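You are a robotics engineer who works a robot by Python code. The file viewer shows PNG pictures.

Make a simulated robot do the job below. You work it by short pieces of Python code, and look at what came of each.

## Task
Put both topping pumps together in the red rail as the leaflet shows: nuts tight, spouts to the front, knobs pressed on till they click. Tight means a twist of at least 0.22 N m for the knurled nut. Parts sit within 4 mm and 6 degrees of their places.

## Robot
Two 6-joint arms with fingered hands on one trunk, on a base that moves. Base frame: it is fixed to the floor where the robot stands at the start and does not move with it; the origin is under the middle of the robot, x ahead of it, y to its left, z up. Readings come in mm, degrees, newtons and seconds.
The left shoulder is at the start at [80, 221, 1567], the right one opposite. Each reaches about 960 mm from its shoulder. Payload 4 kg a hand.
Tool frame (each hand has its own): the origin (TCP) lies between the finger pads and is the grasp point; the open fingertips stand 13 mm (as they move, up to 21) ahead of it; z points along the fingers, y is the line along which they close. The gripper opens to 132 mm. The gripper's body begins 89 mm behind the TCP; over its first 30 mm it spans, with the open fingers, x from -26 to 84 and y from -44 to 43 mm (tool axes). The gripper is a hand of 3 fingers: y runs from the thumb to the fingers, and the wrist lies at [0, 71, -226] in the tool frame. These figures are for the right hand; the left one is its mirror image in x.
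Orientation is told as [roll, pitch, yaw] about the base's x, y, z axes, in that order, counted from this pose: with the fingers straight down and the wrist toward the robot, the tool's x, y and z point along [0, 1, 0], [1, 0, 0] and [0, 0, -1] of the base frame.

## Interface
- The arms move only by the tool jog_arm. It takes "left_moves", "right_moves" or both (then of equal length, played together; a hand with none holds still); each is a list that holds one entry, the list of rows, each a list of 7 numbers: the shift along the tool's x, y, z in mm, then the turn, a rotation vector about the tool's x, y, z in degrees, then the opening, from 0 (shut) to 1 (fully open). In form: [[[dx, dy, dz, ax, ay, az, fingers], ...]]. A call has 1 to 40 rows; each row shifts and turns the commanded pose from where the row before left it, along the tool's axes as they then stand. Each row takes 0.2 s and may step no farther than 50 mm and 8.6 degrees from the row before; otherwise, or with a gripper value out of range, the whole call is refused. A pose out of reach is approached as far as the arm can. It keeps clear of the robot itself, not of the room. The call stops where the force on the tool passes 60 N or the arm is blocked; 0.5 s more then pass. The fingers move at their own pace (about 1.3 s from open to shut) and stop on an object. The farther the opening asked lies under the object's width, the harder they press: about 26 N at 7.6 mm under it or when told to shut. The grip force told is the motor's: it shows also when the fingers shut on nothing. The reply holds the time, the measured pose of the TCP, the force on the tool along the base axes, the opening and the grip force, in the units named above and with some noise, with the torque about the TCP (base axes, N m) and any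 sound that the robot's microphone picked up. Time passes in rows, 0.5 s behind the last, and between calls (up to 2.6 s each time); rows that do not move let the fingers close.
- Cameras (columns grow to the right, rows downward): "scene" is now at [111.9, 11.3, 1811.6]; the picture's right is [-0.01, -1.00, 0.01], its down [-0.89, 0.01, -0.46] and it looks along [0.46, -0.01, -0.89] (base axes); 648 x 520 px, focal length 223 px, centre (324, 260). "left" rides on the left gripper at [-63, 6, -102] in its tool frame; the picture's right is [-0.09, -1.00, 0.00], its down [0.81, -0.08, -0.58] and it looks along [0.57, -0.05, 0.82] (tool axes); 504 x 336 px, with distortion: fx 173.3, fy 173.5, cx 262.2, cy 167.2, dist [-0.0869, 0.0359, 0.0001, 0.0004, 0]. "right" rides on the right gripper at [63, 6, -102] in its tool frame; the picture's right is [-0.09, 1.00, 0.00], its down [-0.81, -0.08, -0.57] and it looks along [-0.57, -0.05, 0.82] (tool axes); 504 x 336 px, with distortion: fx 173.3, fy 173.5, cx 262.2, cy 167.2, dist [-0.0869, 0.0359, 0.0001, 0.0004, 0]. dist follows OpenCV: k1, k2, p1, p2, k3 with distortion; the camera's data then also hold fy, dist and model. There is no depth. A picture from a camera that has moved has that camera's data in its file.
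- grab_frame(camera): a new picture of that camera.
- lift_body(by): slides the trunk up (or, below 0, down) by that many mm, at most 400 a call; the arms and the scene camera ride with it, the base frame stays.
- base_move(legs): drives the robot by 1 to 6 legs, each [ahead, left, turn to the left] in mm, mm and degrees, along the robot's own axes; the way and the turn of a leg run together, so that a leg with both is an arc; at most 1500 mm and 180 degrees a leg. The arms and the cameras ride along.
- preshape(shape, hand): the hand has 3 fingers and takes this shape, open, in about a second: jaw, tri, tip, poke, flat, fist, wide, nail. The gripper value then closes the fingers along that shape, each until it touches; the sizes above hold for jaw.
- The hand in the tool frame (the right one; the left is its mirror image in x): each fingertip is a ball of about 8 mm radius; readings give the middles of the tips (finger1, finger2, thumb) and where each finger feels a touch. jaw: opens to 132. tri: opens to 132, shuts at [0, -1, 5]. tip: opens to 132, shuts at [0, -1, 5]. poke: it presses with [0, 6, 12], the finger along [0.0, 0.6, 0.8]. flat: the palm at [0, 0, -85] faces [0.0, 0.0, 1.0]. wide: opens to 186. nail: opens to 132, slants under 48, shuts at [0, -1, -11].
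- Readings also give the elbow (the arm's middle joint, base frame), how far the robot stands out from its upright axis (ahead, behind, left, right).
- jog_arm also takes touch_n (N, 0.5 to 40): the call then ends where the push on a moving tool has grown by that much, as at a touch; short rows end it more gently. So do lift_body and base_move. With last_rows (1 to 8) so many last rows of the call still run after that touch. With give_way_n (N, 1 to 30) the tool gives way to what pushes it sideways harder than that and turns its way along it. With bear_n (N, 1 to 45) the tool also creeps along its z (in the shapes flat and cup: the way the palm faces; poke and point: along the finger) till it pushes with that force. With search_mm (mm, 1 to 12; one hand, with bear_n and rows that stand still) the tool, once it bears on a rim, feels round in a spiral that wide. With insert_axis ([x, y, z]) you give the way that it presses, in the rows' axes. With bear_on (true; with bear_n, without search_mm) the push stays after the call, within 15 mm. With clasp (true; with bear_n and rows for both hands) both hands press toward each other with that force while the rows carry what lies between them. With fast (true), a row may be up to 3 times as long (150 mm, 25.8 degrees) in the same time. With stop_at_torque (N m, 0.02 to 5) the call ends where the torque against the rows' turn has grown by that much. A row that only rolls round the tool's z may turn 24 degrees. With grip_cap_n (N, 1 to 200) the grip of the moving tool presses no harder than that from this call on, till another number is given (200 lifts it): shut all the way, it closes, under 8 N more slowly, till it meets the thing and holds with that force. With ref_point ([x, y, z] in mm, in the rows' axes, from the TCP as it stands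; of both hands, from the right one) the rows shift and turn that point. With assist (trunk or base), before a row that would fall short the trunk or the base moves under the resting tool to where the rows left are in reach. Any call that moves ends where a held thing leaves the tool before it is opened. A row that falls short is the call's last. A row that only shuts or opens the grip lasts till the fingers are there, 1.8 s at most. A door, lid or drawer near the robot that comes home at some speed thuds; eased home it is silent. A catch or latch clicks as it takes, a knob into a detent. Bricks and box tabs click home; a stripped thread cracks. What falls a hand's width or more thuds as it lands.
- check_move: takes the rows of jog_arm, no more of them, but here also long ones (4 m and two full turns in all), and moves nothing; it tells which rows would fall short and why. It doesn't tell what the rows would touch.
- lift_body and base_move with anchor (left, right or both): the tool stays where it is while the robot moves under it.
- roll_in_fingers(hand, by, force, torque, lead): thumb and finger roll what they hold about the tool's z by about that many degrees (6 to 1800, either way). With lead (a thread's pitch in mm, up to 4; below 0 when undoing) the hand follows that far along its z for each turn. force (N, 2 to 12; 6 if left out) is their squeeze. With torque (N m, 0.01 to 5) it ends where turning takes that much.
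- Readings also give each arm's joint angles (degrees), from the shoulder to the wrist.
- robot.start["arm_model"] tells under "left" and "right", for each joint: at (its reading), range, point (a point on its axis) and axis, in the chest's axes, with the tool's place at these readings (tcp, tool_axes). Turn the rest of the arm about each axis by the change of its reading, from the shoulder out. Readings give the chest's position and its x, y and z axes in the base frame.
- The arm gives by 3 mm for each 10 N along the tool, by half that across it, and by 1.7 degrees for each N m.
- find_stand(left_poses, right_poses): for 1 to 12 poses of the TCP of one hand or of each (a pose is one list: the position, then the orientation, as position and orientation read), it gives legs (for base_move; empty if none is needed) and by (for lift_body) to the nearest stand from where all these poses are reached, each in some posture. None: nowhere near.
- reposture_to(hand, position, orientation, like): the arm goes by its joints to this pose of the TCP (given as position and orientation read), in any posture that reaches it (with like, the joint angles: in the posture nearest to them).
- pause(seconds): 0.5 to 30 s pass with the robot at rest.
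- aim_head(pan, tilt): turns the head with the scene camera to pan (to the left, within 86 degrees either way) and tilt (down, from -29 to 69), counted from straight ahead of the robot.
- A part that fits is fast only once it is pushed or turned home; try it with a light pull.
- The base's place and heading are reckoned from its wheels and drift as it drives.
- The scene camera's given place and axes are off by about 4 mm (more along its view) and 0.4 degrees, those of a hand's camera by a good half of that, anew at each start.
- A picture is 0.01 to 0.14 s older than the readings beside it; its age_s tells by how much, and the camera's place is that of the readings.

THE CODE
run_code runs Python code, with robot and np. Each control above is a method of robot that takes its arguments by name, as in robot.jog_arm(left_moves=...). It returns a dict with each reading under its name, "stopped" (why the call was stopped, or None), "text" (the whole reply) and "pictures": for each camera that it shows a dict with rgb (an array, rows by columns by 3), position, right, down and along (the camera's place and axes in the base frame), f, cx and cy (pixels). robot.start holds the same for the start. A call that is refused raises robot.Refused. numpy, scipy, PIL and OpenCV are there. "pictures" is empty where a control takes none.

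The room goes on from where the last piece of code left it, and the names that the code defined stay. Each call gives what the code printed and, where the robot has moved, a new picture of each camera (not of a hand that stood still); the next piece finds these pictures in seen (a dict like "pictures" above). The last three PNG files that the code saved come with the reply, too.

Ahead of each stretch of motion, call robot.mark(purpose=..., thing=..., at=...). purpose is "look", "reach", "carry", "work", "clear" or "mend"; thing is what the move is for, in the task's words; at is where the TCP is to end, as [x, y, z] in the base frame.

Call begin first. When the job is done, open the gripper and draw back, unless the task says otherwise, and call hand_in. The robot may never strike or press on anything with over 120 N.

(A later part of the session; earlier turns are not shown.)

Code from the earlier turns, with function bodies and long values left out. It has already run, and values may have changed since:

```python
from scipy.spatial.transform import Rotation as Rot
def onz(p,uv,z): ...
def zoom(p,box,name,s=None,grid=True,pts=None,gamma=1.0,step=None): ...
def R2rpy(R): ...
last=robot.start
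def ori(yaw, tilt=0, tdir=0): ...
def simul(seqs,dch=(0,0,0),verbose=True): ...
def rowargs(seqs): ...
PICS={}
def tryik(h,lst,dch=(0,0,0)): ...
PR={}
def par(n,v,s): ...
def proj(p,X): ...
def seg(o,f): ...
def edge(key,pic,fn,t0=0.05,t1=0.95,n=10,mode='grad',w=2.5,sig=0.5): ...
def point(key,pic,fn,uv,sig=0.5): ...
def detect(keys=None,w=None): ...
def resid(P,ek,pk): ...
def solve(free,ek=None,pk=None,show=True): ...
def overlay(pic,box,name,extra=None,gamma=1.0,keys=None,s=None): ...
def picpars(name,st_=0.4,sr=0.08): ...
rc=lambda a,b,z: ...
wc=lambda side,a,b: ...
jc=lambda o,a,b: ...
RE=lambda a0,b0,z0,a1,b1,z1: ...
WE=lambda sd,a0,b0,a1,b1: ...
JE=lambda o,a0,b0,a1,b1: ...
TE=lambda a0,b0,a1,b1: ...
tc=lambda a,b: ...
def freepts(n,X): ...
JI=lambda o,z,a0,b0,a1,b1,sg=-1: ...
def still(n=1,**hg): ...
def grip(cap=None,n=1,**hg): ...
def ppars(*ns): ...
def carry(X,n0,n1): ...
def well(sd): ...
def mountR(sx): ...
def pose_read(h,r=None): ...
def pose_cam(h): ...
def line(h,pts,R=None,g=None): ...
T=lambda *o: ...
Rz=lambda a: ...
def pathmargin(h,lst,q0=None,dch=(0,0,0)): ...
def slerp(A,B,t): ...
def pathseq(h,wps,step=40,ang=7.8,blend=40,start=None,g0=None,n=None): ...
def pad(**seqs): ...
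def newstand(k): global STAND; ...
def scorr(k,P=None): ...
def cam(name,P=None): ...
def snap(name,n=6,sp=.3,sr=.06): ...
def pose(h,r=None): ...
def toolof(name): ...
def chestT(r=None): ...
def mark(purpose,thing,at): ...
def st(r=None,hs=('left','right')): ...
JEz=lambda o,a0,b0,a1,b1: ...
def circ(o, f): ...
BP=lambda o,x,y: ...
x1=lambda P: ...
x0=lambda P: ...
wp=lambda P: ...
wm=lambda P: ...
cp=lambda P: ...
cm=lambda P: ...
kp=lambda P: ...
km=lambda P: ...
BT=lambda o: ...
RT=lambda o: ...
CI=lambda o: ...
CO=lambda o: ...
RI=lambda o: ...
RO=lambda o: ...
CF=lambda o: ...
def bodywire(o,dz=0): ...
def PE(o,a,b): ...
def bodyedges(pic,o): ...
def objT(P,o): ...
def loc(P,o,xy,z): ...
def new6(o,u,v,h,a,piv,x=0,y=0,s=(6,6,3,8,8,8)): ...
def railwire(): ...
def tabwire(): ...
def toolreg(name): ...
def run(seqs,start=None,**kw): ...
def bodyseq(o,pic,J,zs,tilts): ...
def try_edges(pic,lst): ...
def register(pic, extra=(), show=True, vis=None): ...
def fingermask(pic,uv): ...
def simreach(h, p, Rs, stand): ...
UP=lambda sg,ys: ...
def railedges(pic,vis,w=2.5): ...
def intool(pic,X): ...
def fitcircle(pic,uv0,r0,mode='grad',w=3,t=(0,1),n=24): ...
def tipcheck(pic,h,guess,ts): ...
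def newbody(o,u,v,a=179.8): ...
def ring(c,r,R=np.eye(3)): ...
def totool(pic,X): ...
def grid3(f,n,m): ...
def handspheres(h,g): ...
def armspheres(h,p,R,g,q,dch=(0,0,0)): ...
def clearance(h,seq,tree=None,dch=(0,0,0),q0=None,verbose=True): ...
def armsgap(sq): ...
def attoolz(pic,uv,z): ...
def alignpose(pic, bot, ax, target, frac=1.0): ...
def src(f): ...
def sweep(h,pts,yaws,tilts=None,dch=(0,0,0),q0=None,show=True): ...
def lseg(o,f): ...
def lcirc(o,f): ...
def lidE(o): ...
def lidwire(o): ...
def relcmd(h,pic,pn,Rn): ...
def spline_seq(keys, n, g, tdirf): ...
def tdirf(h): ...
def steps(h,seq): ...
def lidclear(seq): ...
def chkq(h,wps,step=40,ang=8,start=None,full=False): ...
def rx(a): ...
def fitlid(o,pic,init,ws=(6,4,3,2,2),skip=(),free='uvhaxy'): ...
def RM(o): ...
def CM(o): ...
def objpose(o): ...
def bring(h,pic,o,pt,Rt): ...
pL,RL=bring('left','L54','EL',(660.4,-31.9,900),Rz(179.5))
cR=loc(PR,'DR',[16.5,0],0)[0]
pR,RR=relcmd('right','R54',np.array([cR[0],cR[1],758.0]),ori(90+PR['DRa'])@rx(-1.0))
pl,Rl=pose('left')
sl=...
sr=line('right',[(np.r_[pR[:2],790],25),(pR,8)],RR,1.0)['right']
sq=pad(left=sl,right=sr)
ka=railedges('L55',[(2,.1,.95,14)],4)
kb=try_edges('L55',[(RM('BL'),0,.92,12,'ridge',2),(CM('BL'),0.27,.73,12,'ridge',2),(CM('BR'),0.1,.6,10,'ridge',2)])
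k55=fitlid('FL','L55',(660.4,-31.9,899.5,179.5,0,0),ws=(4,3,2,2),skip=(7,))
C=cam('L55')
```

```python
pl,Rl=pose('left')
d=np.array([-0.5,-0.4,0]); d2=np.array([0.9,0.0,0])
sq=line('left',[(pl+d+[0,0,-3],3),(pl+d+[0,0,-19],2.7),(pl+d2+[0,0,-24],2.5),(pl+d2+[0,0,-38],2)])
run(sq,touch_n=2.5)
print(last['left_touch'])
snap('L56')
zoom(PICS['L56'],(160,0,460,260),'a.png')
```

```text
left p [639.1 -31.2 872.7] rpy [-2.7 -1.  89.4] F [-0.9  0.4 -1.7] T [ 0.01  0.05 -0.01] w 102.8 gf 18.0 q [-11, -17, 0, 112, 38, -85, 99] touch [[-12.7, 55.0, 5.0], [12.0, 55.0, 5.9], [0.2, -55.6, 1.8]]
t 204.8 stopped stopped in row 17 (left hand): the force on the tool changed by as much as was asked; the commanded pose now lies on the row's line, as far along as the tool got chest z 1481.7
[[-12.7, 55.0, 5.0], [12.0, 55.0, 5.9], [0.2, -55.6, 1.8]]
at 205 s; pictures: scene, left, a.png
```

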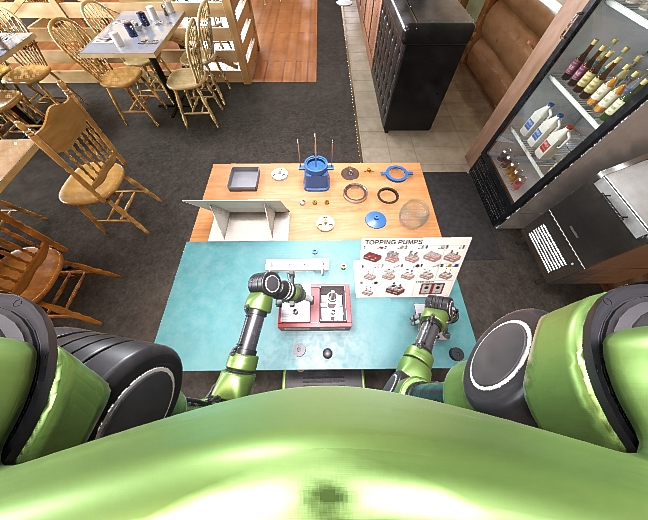

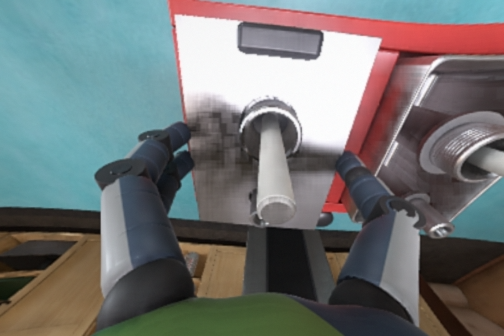

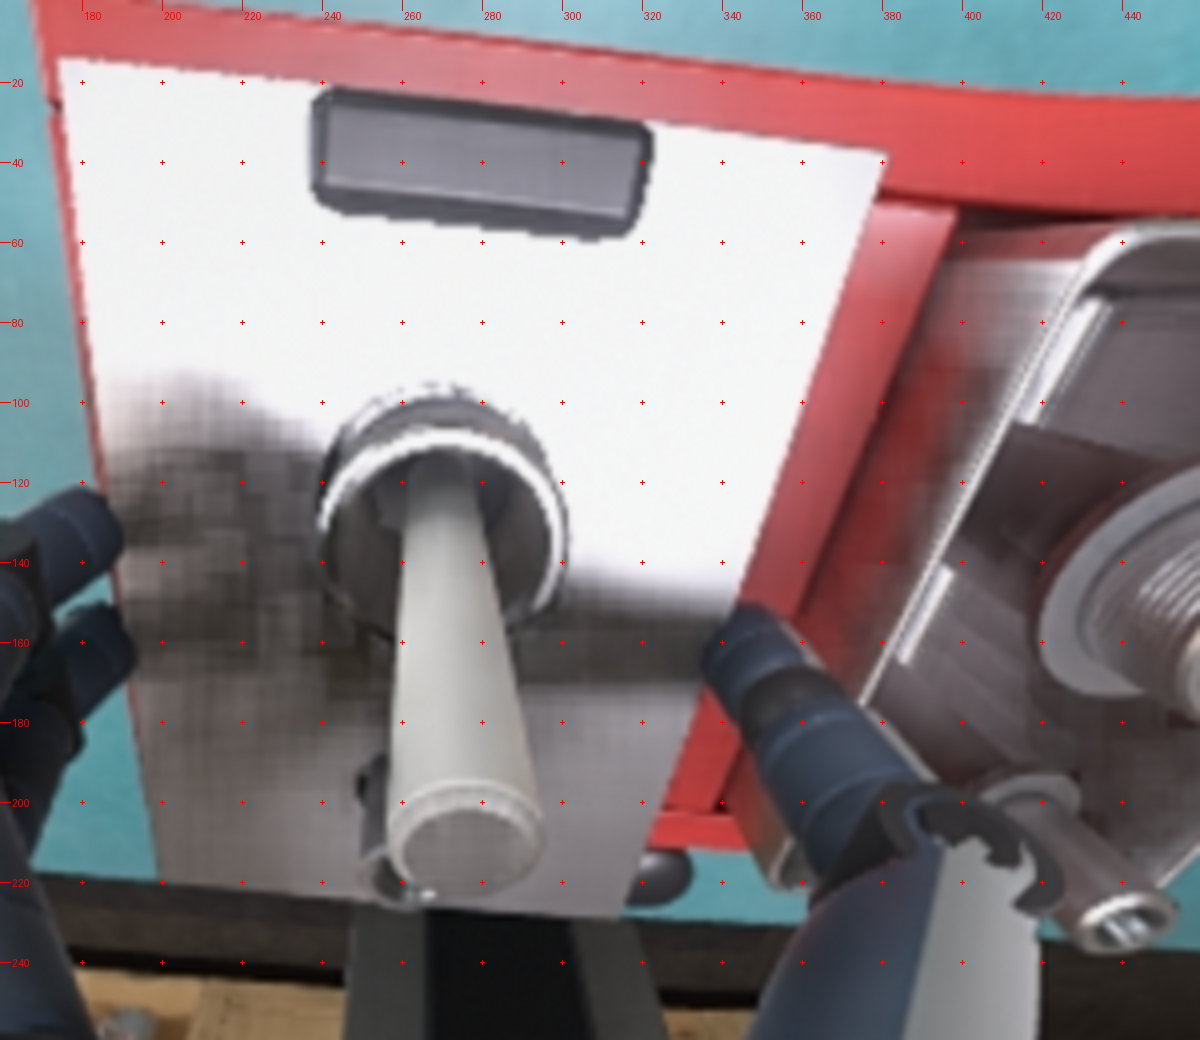

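```python
for k in ppars('L56'): PR[k]=PR[k.replace('L56','L55')]
ka=railedges('L56',[(2,.2,.8,14),(3,.02,.3,8),(0,.5,.6,4),(9,.15,.6,6),(10,.1,.4,5)],4)
for w in (4,3,2): detect(ka,w=w); solve(ppars('L56'),ka,[],show=(w==2))
print({k:round(PR[k],2) for k in ppars('L56')})
k56=fitlid('GL','L56',(662,-31.5,870,179.5,0,0),ws=(4,3,2,2),skip=(7,8))
overlay('L56',(140,0,500,260),'b.png',extra=lidwire('GL')+list(railwire())+[CO('BL')(PR,np.linspace(0,1,30)),RO('BL')(PR,np.linspace(0,1,30))],keys=ka+k56)
snap('R56');snap('S56')
zoom(PICS['S56'],(260,265,370,345),'c.png')
print(last['text'][:300])
```

```text
rms px {'L56_1x': 0.68}
{'L56_t0': 1.23, 'L56_t1': 0.99, 'L56_t2': 0.05, 'L56_r0': 0.14, 'L56_r1': -0.08, 'L56_r2': -0.07}
GLu=661.87±0.09  GLv=-31.26±0.18  GLh=869.90±0.15  GLa=179.30±0.07  GLx=0.06±0.33  GLy=-1.30±0.14
rms px {}
t: 204.8
left_position: [622.4, 151.8, 872.6]
left_orientation: [-3.0, -1.0, 105.8]
left_force: [-1.0, 0.1, -1.7]
left_torque: [0.0, 0.05, -0.01]
left_grip_width: 102.8
left_gripper_force: 18.0
left_shape: tri
left_fingertips: [[-12.2, 59.6, 4.7], [12.0, 59.6, 6.4], [0.3, -61.4, 3.5]]
left_touch: [[
at 205 s; pictures: b.png, c.png
```

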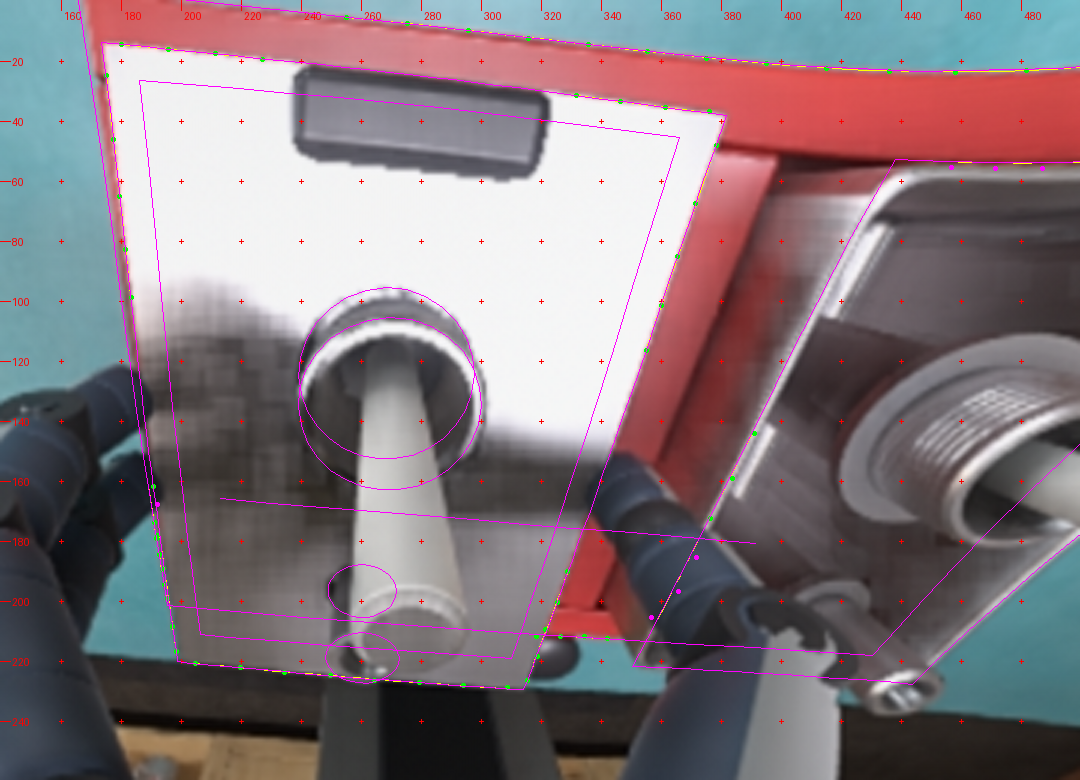

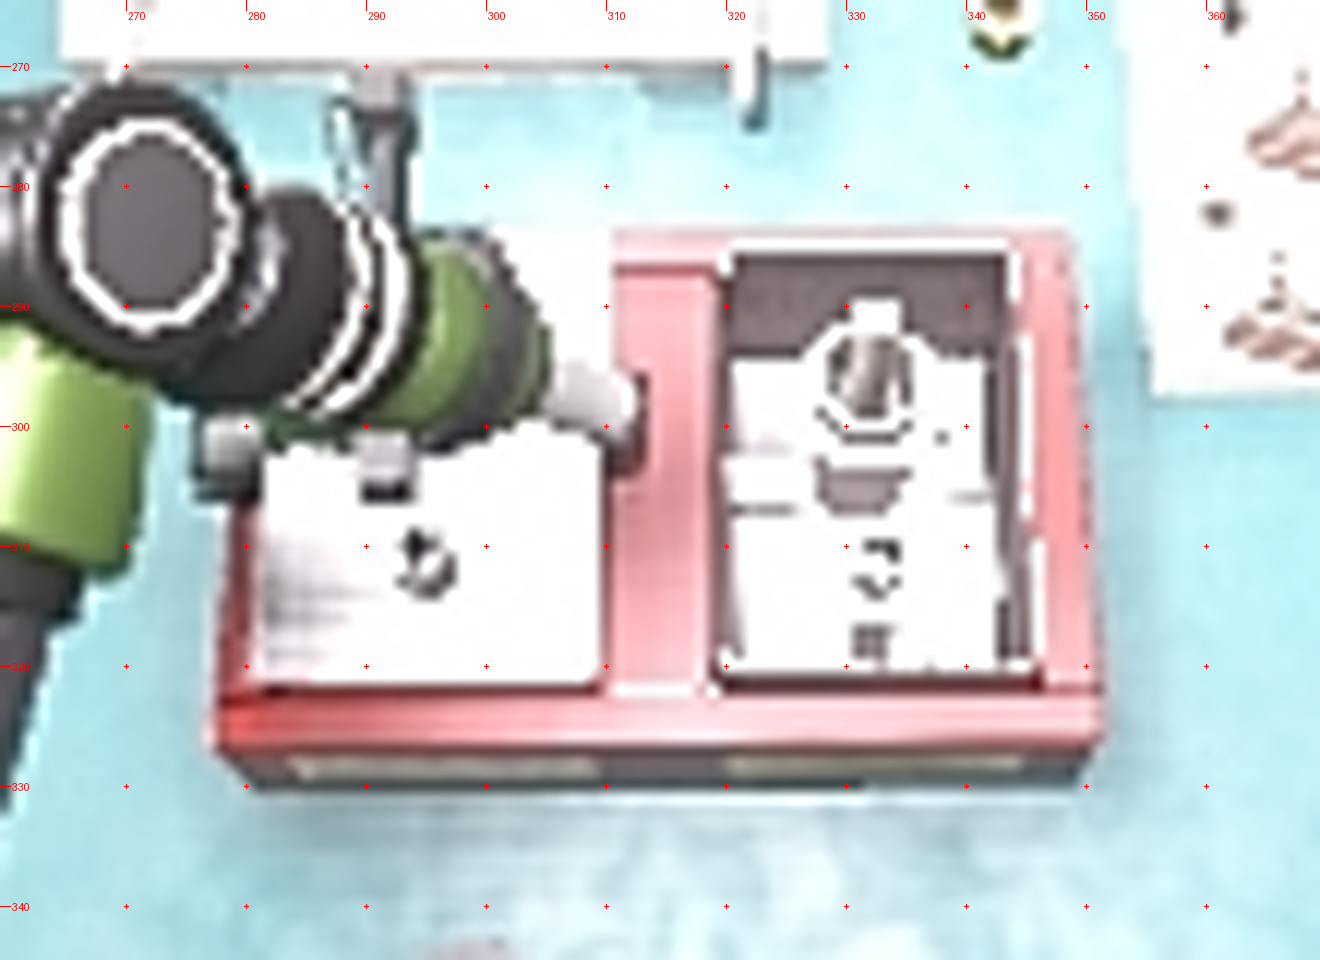

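```python
pl,Rl=pose('left')
R2=Rz(0.4)@Rl
sq={'left':[(pl+[1,0,0.3],slerp(Rl,R2,.5),0.0),(pl+[2,0,0.3],R2,0.0)]+[(pl+[2,0,-1.2*i],R2,0.0) for i in range(1,7)]}
run(sq,touch_n=3)
print(last['left_touch'])
snap('L57')
def reglid(pic,prev,o,init):
    for k in ppars(pic): PR[k]=PR[k.replace(pic,prev)]
    ka=railedges(pic,[(2,.2,.8,14),(3,.02,.3,8),(0,.5,.6,4),(9,.15,.6,6)],4)
    for w in (4,3,2): detect(ka,w=w); solve(ppars(pic),ka,[],show=False)
    print({k:round(PR[k],2) for k in ppars(pic)})
    kk=fitlid(o,pic,init,ws=(4,3,2,2),skip=(7,8))
    return ka,kk
ka,kk=reglid('L57','L56','HL',(663,-31.3,866,179.7,0,-1))
overlay('L57',(140,0,500,260),'b.png',extra=lidwire('HL')+[CO('BL')(PR,np.linspace(0,1,30)),RO('BL')(PR,np.linspace(0,1,30))],keys=ka+kk)
```

```text
left p [639.7 -30.4 874.2] rpy [-2.7 -1.  89.9] F [-1.9 -0.8 -1.2] T [0.01 0.03 0.02] w 102.5 gf 18.0 q [-11, -17, 0, 112, 38, -85, 99] touch [[-12.3, 55.5, 5.3], [11.8, 55.5, 5.9], [0.1, -55.1, 2.3]]
t 206.6 stopped stopped in row 5 (left hand): the force on the tool changed by as much as was asked; the commanded pose now lies on the row's line, as far along as the tool got chest z 1481.7
[[-12.3, 55.5, 5.3], [11.8, 55.5, 5.9], [0.1, -55.1, 2.3]]
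{'L57_t0': 1.66, 'L57_t1': 0.24, 'L57_t2': -0.22, 'L57_r0': 0.22, 'L57_r1': 0.02, 'L57_r2': -0.07}
HLu=662.91±0.09  HLv=-31.07±0.18  HLh=870.98±0.15  HLa=179.80±0.08  HLx=0.27±0.35  HLy=-1.32±0.14
rms px {'L57_9x': 0.69}
at 207 s; pictures: scene, b.png
```

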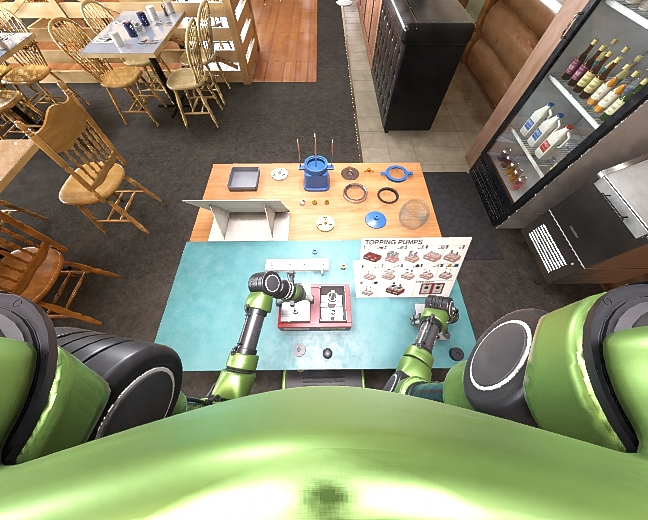

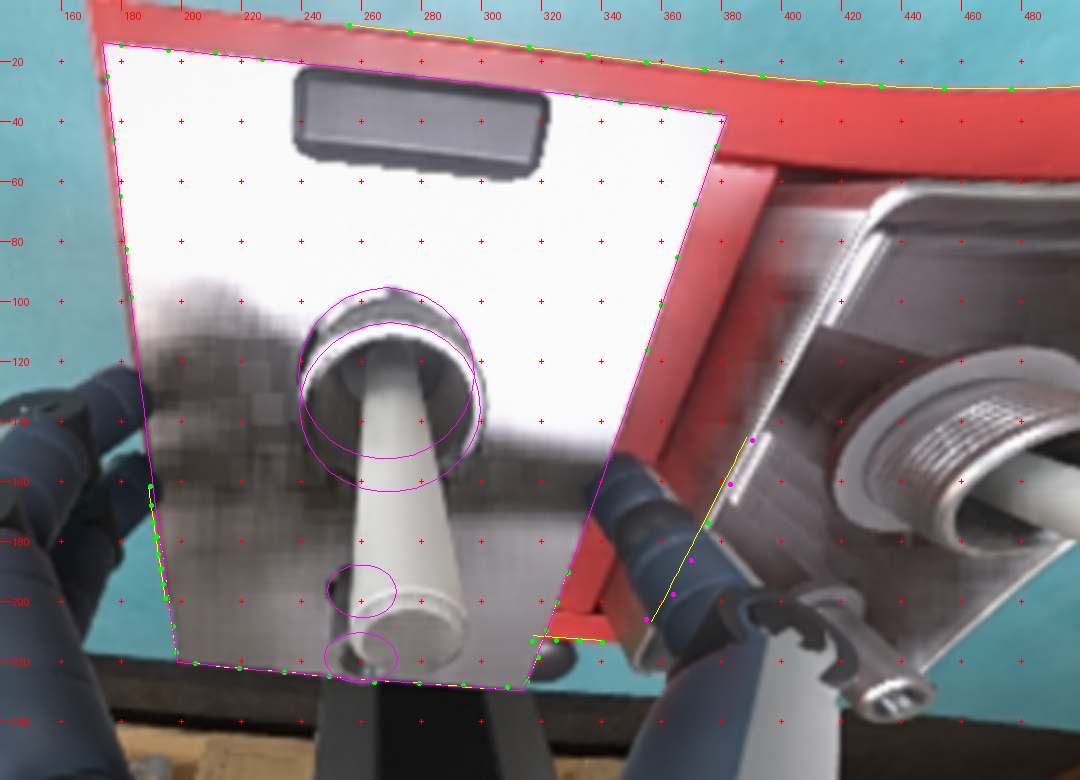

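```python
snap('R57');snap('S57')
from PIL import Image
Image.fromarray(PICS['R57']['rgb'].astype(np.uint8)).resize((1008,672),Image.BICUBIC).save('a.png')
Image.fromarray(PICS['R22']['rgb'].astype(np.uint8)[::-1,::-1]).resize((1512,1008),Image.BICUBIC).save('b.png')
import os; print([f for f in os.listdir('.') if f.endswith('png')])
```

```text
['a.png', 'c.png', 'b.png']
at 207 s; pictures: a.png, b.png
```

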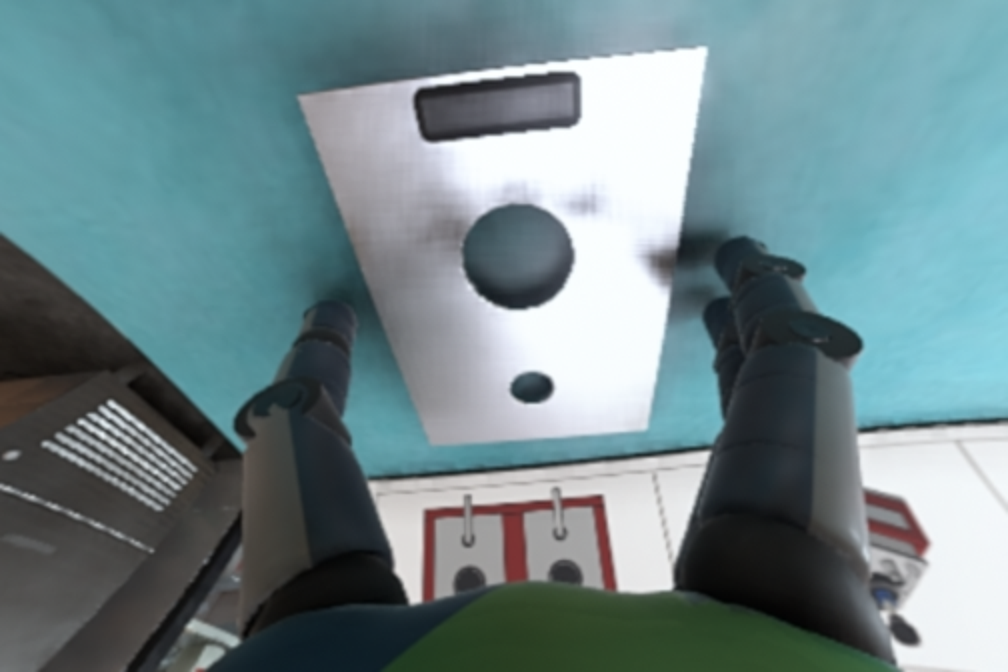

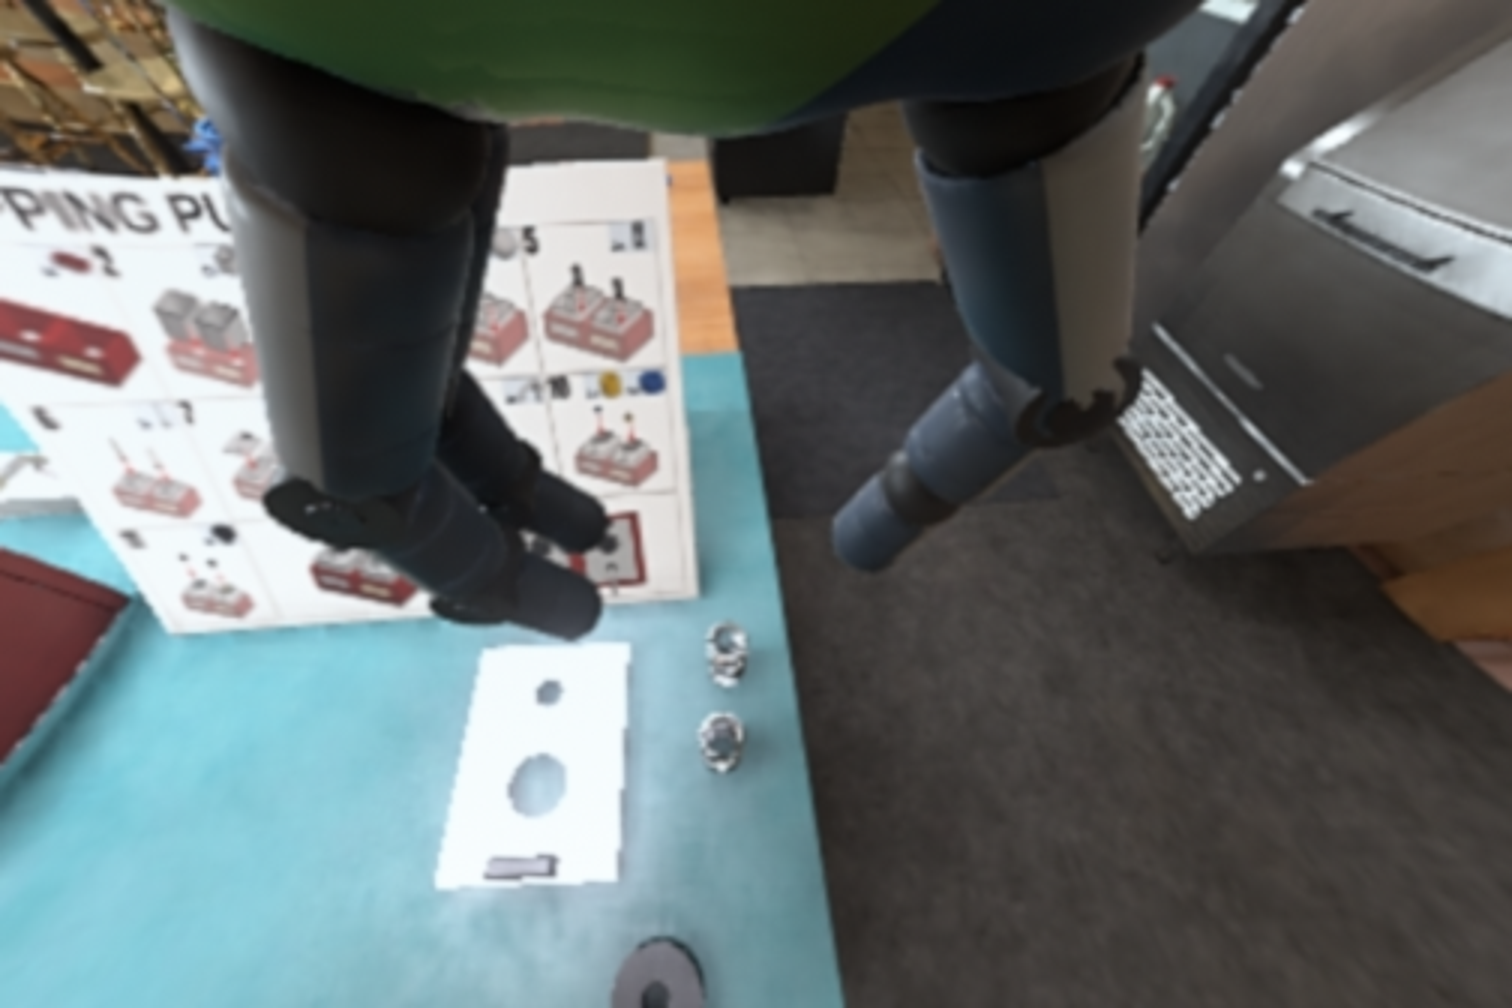

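```python
pl,Rl=pose('left')
d=np.array([-1.6,-0.3,0])
sq={'left':[(pl+d,Rl,0.0)]+[(pl+d+[0,0,-1.0*i],Rl,0.0) for i in range(1,8)]}
run(sq,touch_n=6)
print(last['left_touch'],last['left_fingertips'])
snap('L58')
ka,kk=reglid('L58','L57','IL',(661.5,-31.3,866,179.7,0,-1))
overlay('L58',(140,0,500,260),'b.png',extra=lidwire('IL')+[CO('BL')(PR,np.linspace(0,1,30)),RO('BL')(PR,np.linspace(0,1,30))],keys=ka+kk)
```

```text
left p [639.3 -30.6 872.9] rpy [-2.6 -1.  89.8] F [ 0.3 -0.9  0.1] T [0.02 0.08 0.  ] w 102.5 gf 17.9 q [-11, -17, 0, 112, 38, -85, 99] touch [[-12.9, 55.6, 4.8], [12.0, 54.7, 6.4], [-0.4, -55.3, 2.2]]
t 208.8 stopped stopped in row 6 (left hand): the force on the tool changed by as much as was asked; the commanded pose now lies on the row's line, as far along as the tool got chest z 1481.7
[[-12.9, 55.6, 4.8], [12.0, 54.7, 6.4], [-0.4, -55.3, 2.2]] [[-12.2, 59.6, 4.7], [12.0, 59.6, 6.4], [0.3, -61.4, 3.5]]
{'L58_t0': 1.69, 'L58_t1': 0.91, 'L58_t2': -0.19, 'L58_r0': 0.22, 'L58_r1': -0.04, 'L58_r2': -0.11}
ILu=662.74±0.09  ILv=-30.65±0.18  ILh=869.80±0.15  ILa=179.74±0.07  ILx=0.28±0.34  ILy=-1.45±0.14
rms px {'L58_9x': 0.56}
at 209 s; pictures: scene, b.png
```

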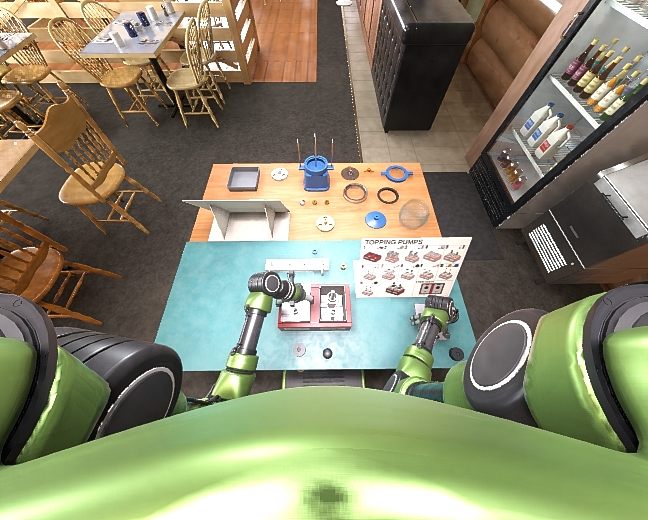

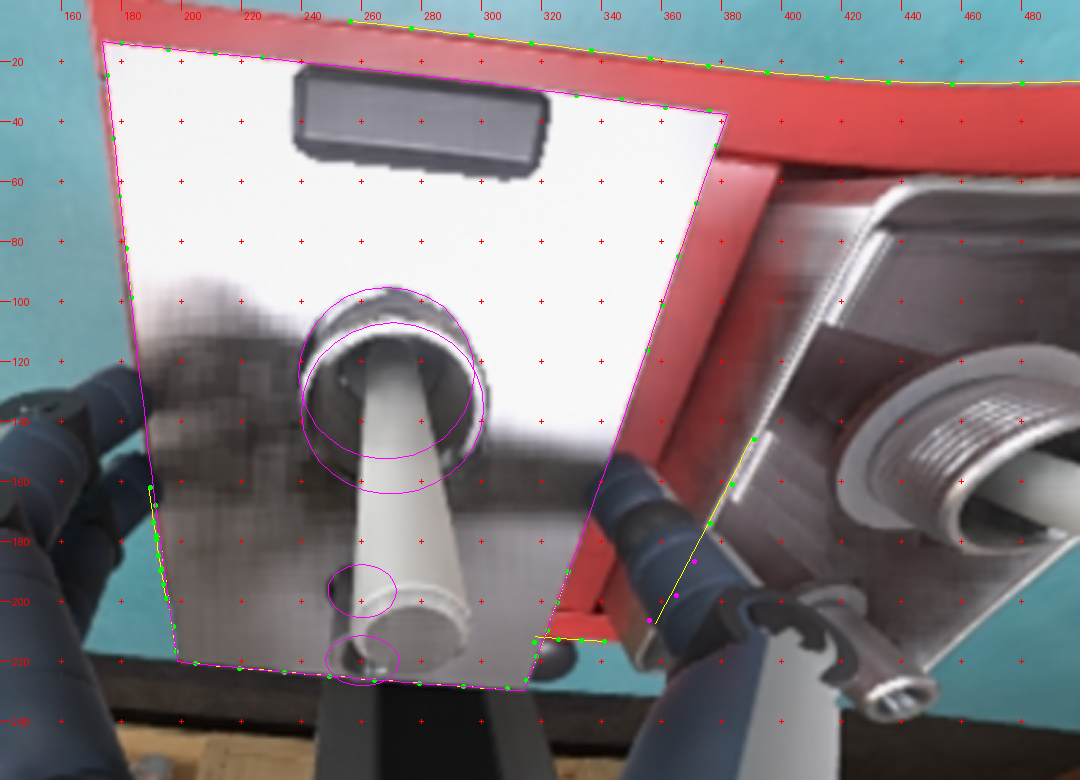

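```python
for pic in ('L46','L52'):
    fitlid('ZL',pic,(788,236 if pic=='L46' else 243,751.5,-0.4,0,0),ws=(6,4,3,2,2))
def ringsat(o,x,r,zs):
    return [loc(PR,o,np.c_[x+r*np.cos(np.linspace(0,2*np.pi,40)),r*np.sin(np.linspace(0,2*np.pi,40))],np.full(40,z-(PR[o+'h']-856))) for z in zs]
overlay('L55',(370,80,504,230),'a.png',extra=ringsat('BR',0,25.5,[862,868])+ringsat('BR',60.3,12.5,[862,868])+ringsat('BR',0,17.8,[883.5])+ringsat('BR',60.3,8.5,[892.5]),keys=[])
overlay('R48',(225,60,360,160),'b.png',extra=ringsat('BR',0,25.5,[862,868])+ringsat('BR',60.3,12.5,[862,868])+ringsat('BR',0,17.8,[883.5])+ringsat('BR',60.3,8.5,[892.5]),keys=[])
zoom(PICS['L58'],(380,40,504,260),'c.png')
```

```text
ZLu=788.12±0.07  ZLv=236.10±0.10  ZLh=751.68±0.13  ZLa=-0.40±0.07  ZLx=0.25±0.25  ZLy=0.06±0.13
rms px {}
ZLu=787.13±0.06  ZLv=243.02±0.10  ZLh=750.84±0.12  ZLa=-0.27±0.07  ZLx=0.64±0.23  ZLy=0.16±0.12
rms px {}
at 209 s; pictures: a.png, b.png, c.png
```

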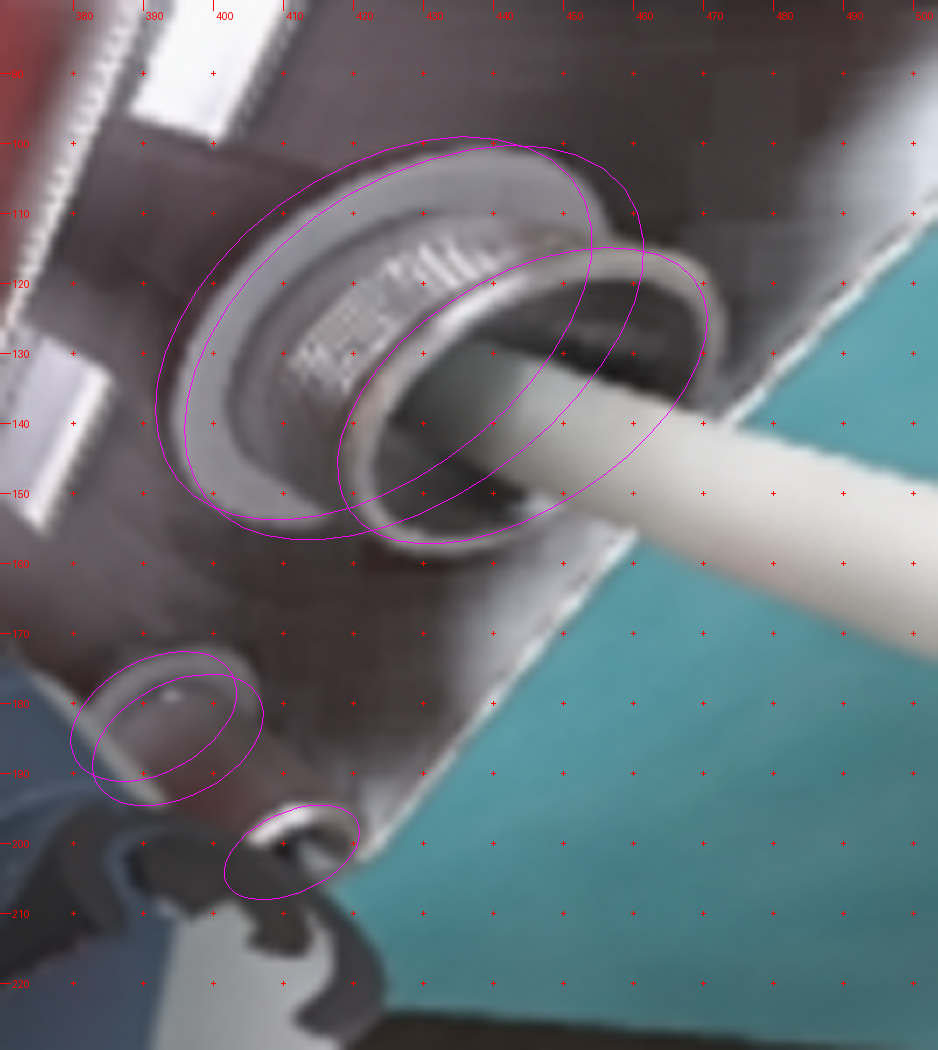

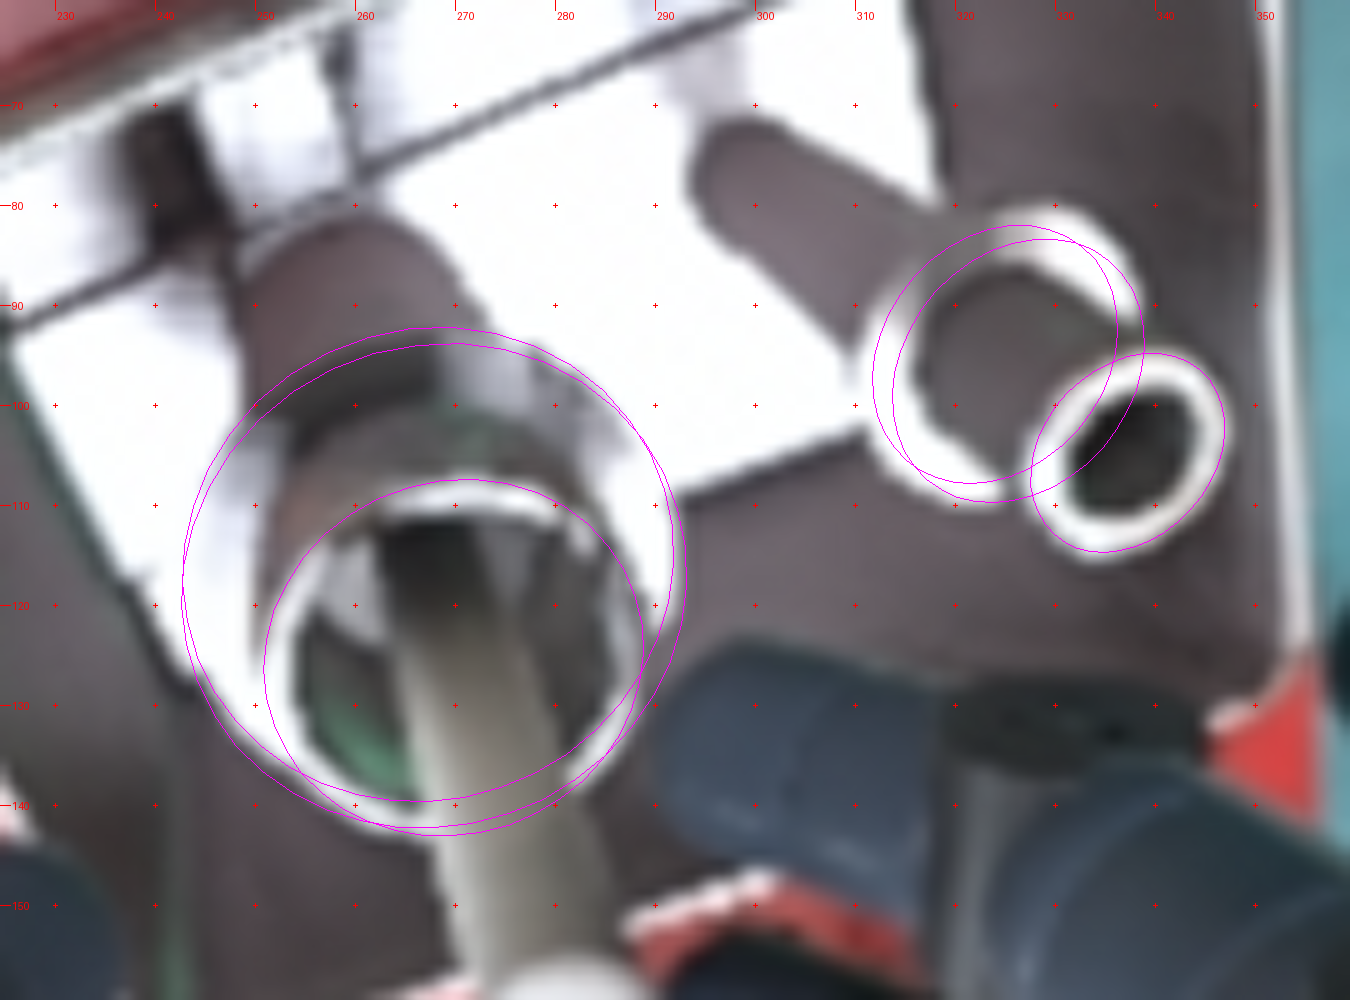

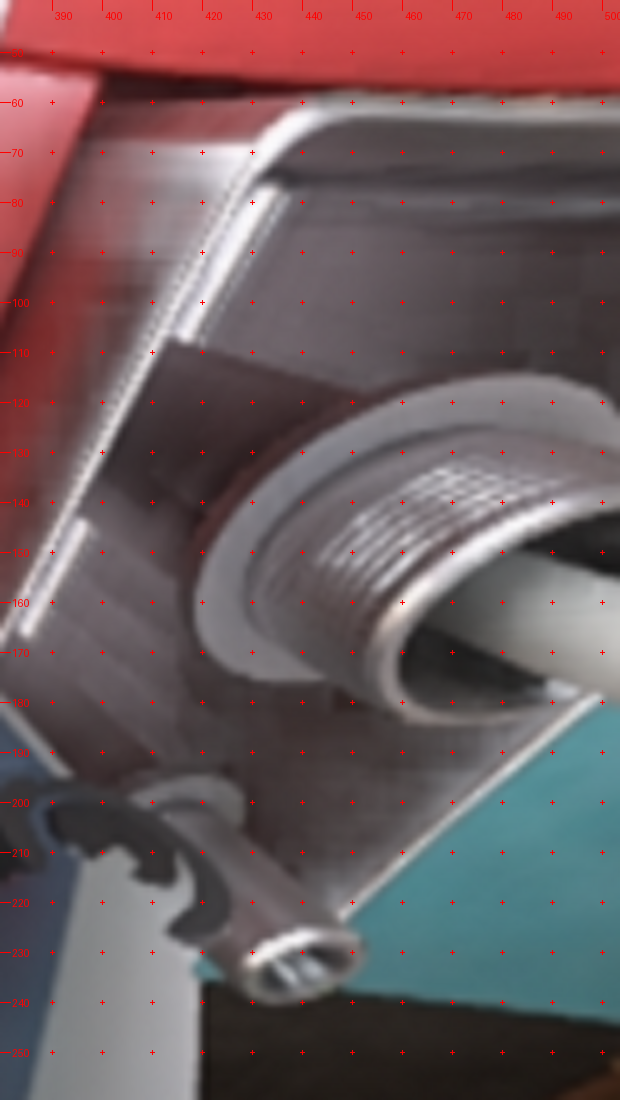

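```python
mark('clear','left lid',pose('left')[0])
grip(left=0.95)
print([l for l in last['text'].split('\n') if 'sound' in l or 'heard' in l])
snap('L59')
ka,kk=reglid('L59','L58','KL',(661.5,-31.3,867,179.7,0,-1))
overlay('L59',(140,0,500,260),'b.png',extra=lidwire('KL')+[CO('BL')(PR,np.linspace(0,1,30)),RO('BL')(PR,np.linspace(0,1,30))],keys=ka+kk)
```

```text
left p [638.2 -31.3 871.9] rpy [-2.8 -1.  89.8] F [ 0.1 -0.2  0.1] T [-0.01 -0.01 -0.02] w 125.7 gf 0.2 q [-11, -17, 0, 112, 38, -84, 99] touch None
t 210.4 stopped None chest z 1481.8
left tips [[-11.9, 71.6, 5.5], [12.5, 68.8, 5.3], [-0.1, -73.0, 4.6]]
[]
{'L59_t0': 2.07, 'L59_t1': 0.95, 'L59_t2': 0.37, 'L59_r0': 0.22, 'L59_r1': -0.03, 'L59_r2': -0.09}
KLu=662.55±0.09  KLv=-30.98±0.18  KLh=869.47±0.15  KLa=179.79±0.07  KLx=-0.16±0.33  KLy=-1.53±0.14
rms px {'L59_9x': 0.54}
at 210 s; pictures: scene, left, b.png
```

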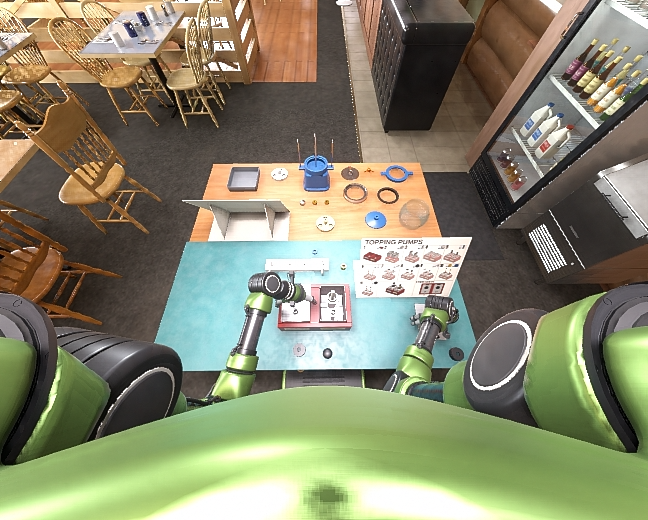

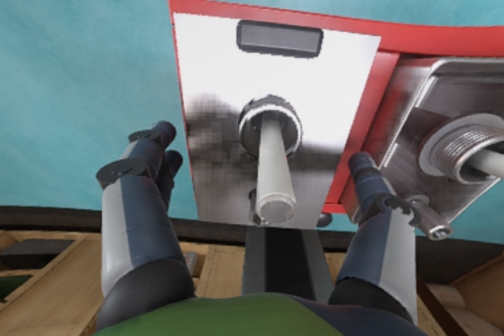

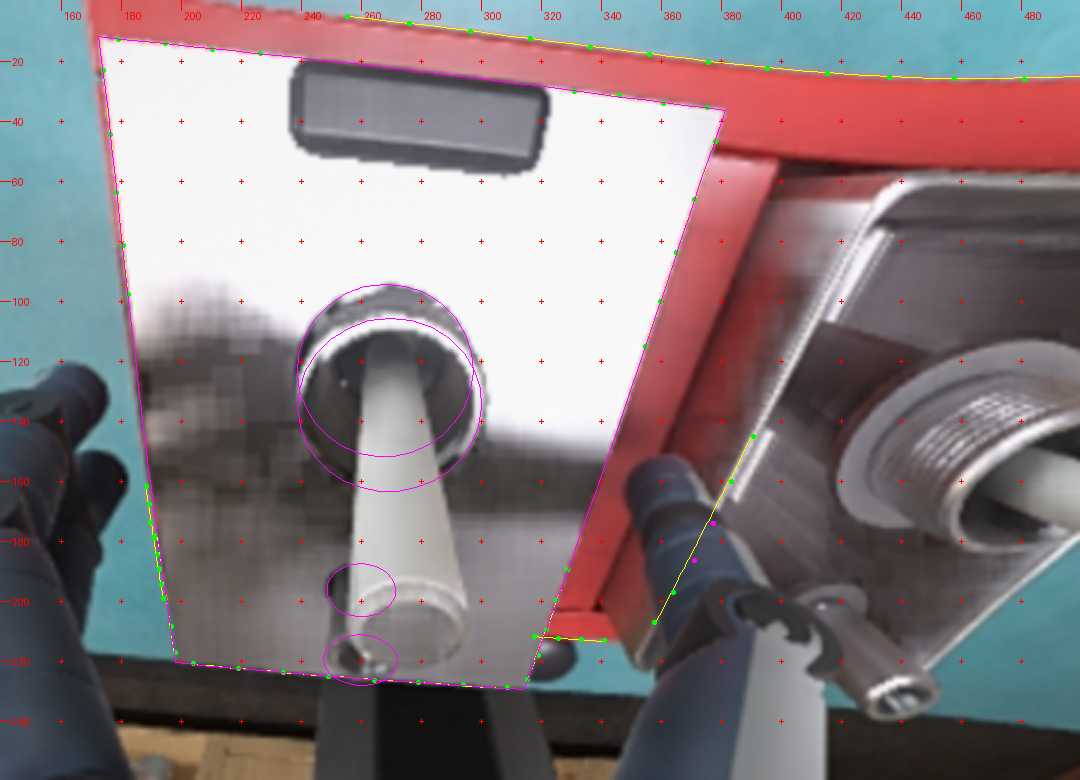

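```python
pl,Rl=pose('left')
camoff=np.array([-63,6,-102.])
for yaw,t in ((160,25),(165,25),(170,25),(160,35),(170,35)):
    Rk=ori(yaw,t,yaw-270); pk=np.array([670,175,915.])-Rk@camoff
    sl=[(pl+[0,0,25],Rl,0.95),(pl+[0,0,60],Rl,0.95)]+pathseq('left',[(pl+[0,5,100],ori(95),1.0),((660,110,965),ori(130,10,-110),1.0),(pk,Rk,1.0)],start=(pl+[0,0,60],Rl),g0=0.95,blend=25)
    print(yaw,t,pk.round(),(pk+Rk@[0,75,13]).round(),(pk+Rk@[0,-75,13]).round()); simul({'left':sl})
```

```text
160 25 [641.  79. 849.] [569.  99. 837.] [710.  48. 837.]
left rows 14 min margin 16.0 at 3 [-3, -14, 0, 125, 41, -99, 113] max err 0.0 end [24, -15, 0, 102, 45, -74, 137]
165 25 [650.  77. 849.] [576.  91. 837.] [721.  52. 837.]
left rows 14 min margin 16.0 at 3 [-2, -14, 0, 125, 41, -99, 113] max err 0.0 end [23, -15, 0, 103, 44, -70, 142]
170 25 [659.  75. 849.] [584.  83. 837.] [731.  57. 837.]
left rows 15 min margin 16.0 at 3 [-2, -14, 0, 125, 41, -99, 113] max err 0.0 end [22, -16, 0, 103, 43, -66, 146]
160 35 [638.  69. 868.] [565.  88. 857.] [706.  37. 857.]
left rows 14 min margin 16.0 at 3 [-2, -14, 0, 125, 41, -99, 113] max err 0.0 end [27, -12, 0, 100, 52, -82, 141]
170 35 [657.  66. 868.] [582.  71. 857.] [729.  45. 857.]
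left rows 15 min margin 16.0 at 3 [-2, -14, 0, 125, 41, -99, 113] max err 0.0 end [26, -14, 0, 101, 51, -73, 148]
at 210 s; pictures: none, as the robot has not moved
```

```python
kk=fitlid('ZR','R57',(565,-594,752,-2.2,0,0),ws=(6,4,3,2,2))
c=intool('R57',loc(PR,'ZR',[16.5,0],0))[0]; print('grip point in tool',c)
pr,Rr=pose('right')
d=Rr@np.array([c[0],c[1]+0.5,0])
mark('reach','right lid',pr+d+[0,0,-5])
run({'right':[(pr+d+[0,0,-1.5],Rr,1.0)]+[(pr+d+[0,0,-1.5-i],Rr,1.0) for i in range(1,8)]},touch_n=2)
print(last['right_touch'],last['right_fingertips'])
```

```text
ZRu=564.55±0.07  ZRv=-593.38±0.10  ZRh=751.24±0.13  ZRa=-2.43±0.07  ZRx=-0.14±0.24  ZRy=0.33±0.12
rms px {}
grip point in tool [-0.63 -0.59  6.43]
right p [ 582.2 -592.6  752.7] rpy [-0.  -0.8 87.7] F [-0.5  0.   1.2] T [-0.06 -0.   -0.06] w 131.6 gf 0.1 q [37, -12, 0, 88, -38, -57, -108] touch [None, None, [0.3, -75.0, 11.4]]
t 212.6 stopped stopped in row 8 (right hand): the force on the tool changed by as much as was asked; the commanded pose now lies on the row's line, as far along as the tool got chest z 1481.8
[None, None, [0.3, -75.0, 11.4]] [[11.8, 74.2, 4.9], [-12.0, 74.8, 5.0], [0.2, -74.8, 3.7]]
at 213 s; pictures: scene, right
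```

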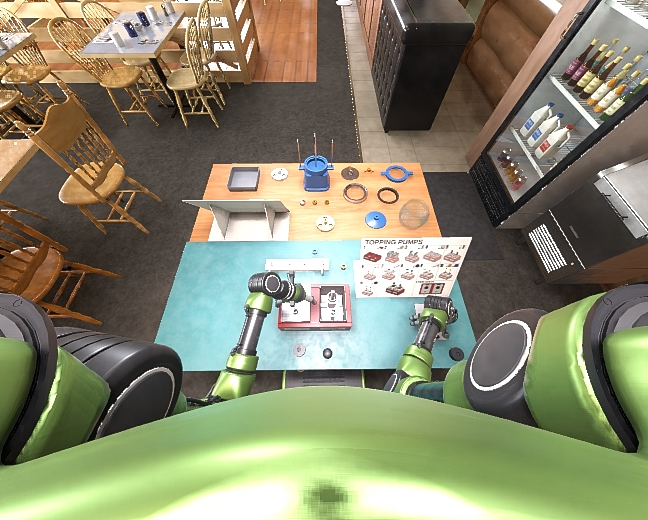

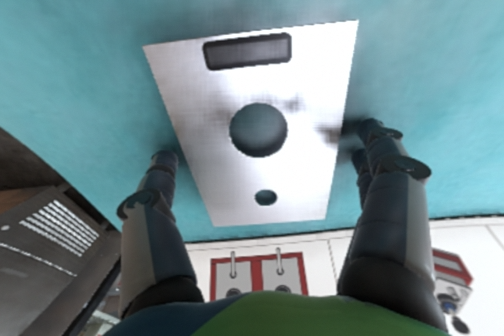

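```python
pl,Rl=pose('left'); pr,Rr=pose('right')
Rk=ori(168,25,168-270); pk=np.array([665,200,915.])-Rk@camoff
sl=[(pl+[0,0,25],Rl,0.95),(pl+[0,0,60],Rl,0.95)]+pathseq('left',[(pl+[0,5,102],ori(95),1.0),((655,135,968),ori(130,10,-110),1.0),(pk,Rk,1.0)],start=(pl+[0,0,60],Rl),g0=0.95,blend=25)
sq=pad(left=sl,right=[(pr,Rr,0.0)])
print(np.array([p for p,_,_ in sl]).round()); simul(sq)
r=robot.check_move(**rowargs(sq)); print(r['text'][:100])
if 'every row' in r['text']:
    mark('look','left lid',pk)
    run(sq,grip_cap_n=18)
    print(last['right_touch'],last['right_fingertips'])
    snap('L60');snap('R60');snap('S60')
    zoom(PICS['L60'],(150,120,370,280),'a.png');zoom(PICS['R60'],(110,0,410,260),'b.png')
```

```text
[[638. -31. 897.]
 [638. -31. 932.]
 [638. -28. 954.]
 [640.  -8. 973.]
 [643.  24. 972.]
 [647.  55. 971.]
 [650.  87. 970.]
 [653. 118. 968.]
 [654. 129. 956.]
 [654. 126. 936.]
 [653. 120. 915.]
 [652. 114. 894.]
 [651. 108. 873.]
 [650. 103. 858.]
 [650. 101. 849.]]
left rows 15 min margin 13.3 at 7 [26, -11, 0, 121, 47, -102, 117] max err 0.0 end [28, -15, 0, 102, 45, -71, 141]
right rows 15 min margin 54.2 at 0 [35, -12, 0, 87, -39, -58, -107] max err 0.0 end [35, -12, 0, 87, -39, -58, -107]
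every row is in reach
left fingertips at the last pose, as now bent (base frame): [[525.0, 284.0, 84
left p [649.8 102.5 849.8] rpy [ 25.   0. 168.] F [ 1.4 -0.2 -0.7] T [0.01 0.01 0.  ] w 131.7 gf 0.1 q [27, -17, 0, 104, 45, -71, 141] touch None
right p [ 581.8 -592.4  753.2] rpy [-0.1 -0.8 87.7] F [ 0.3 -0.1  1.5] T [-0.08  0.01  0.04] w 105.4 gf 18.2 q [37, -12, 0, 88, -38, -57, -108] touch [[12.3, 56.0, 6.3], [-12.4, 55.9, 5.4], [-0.9, -54.6, 3.9]]
t 215.9 stopped None chest z 1481.8
[[12.3, 56.0, 6.3], [-12.4, 55.9, 5.4], [-0.9, -54.6, 3.9]] [[11.9, 61.5, 6.5], [-11.5, 60.6, 5.2], [0.5, -60.0, 4.0]]
at 216 s; pictures: scene, right, left, a.png, b.png
```

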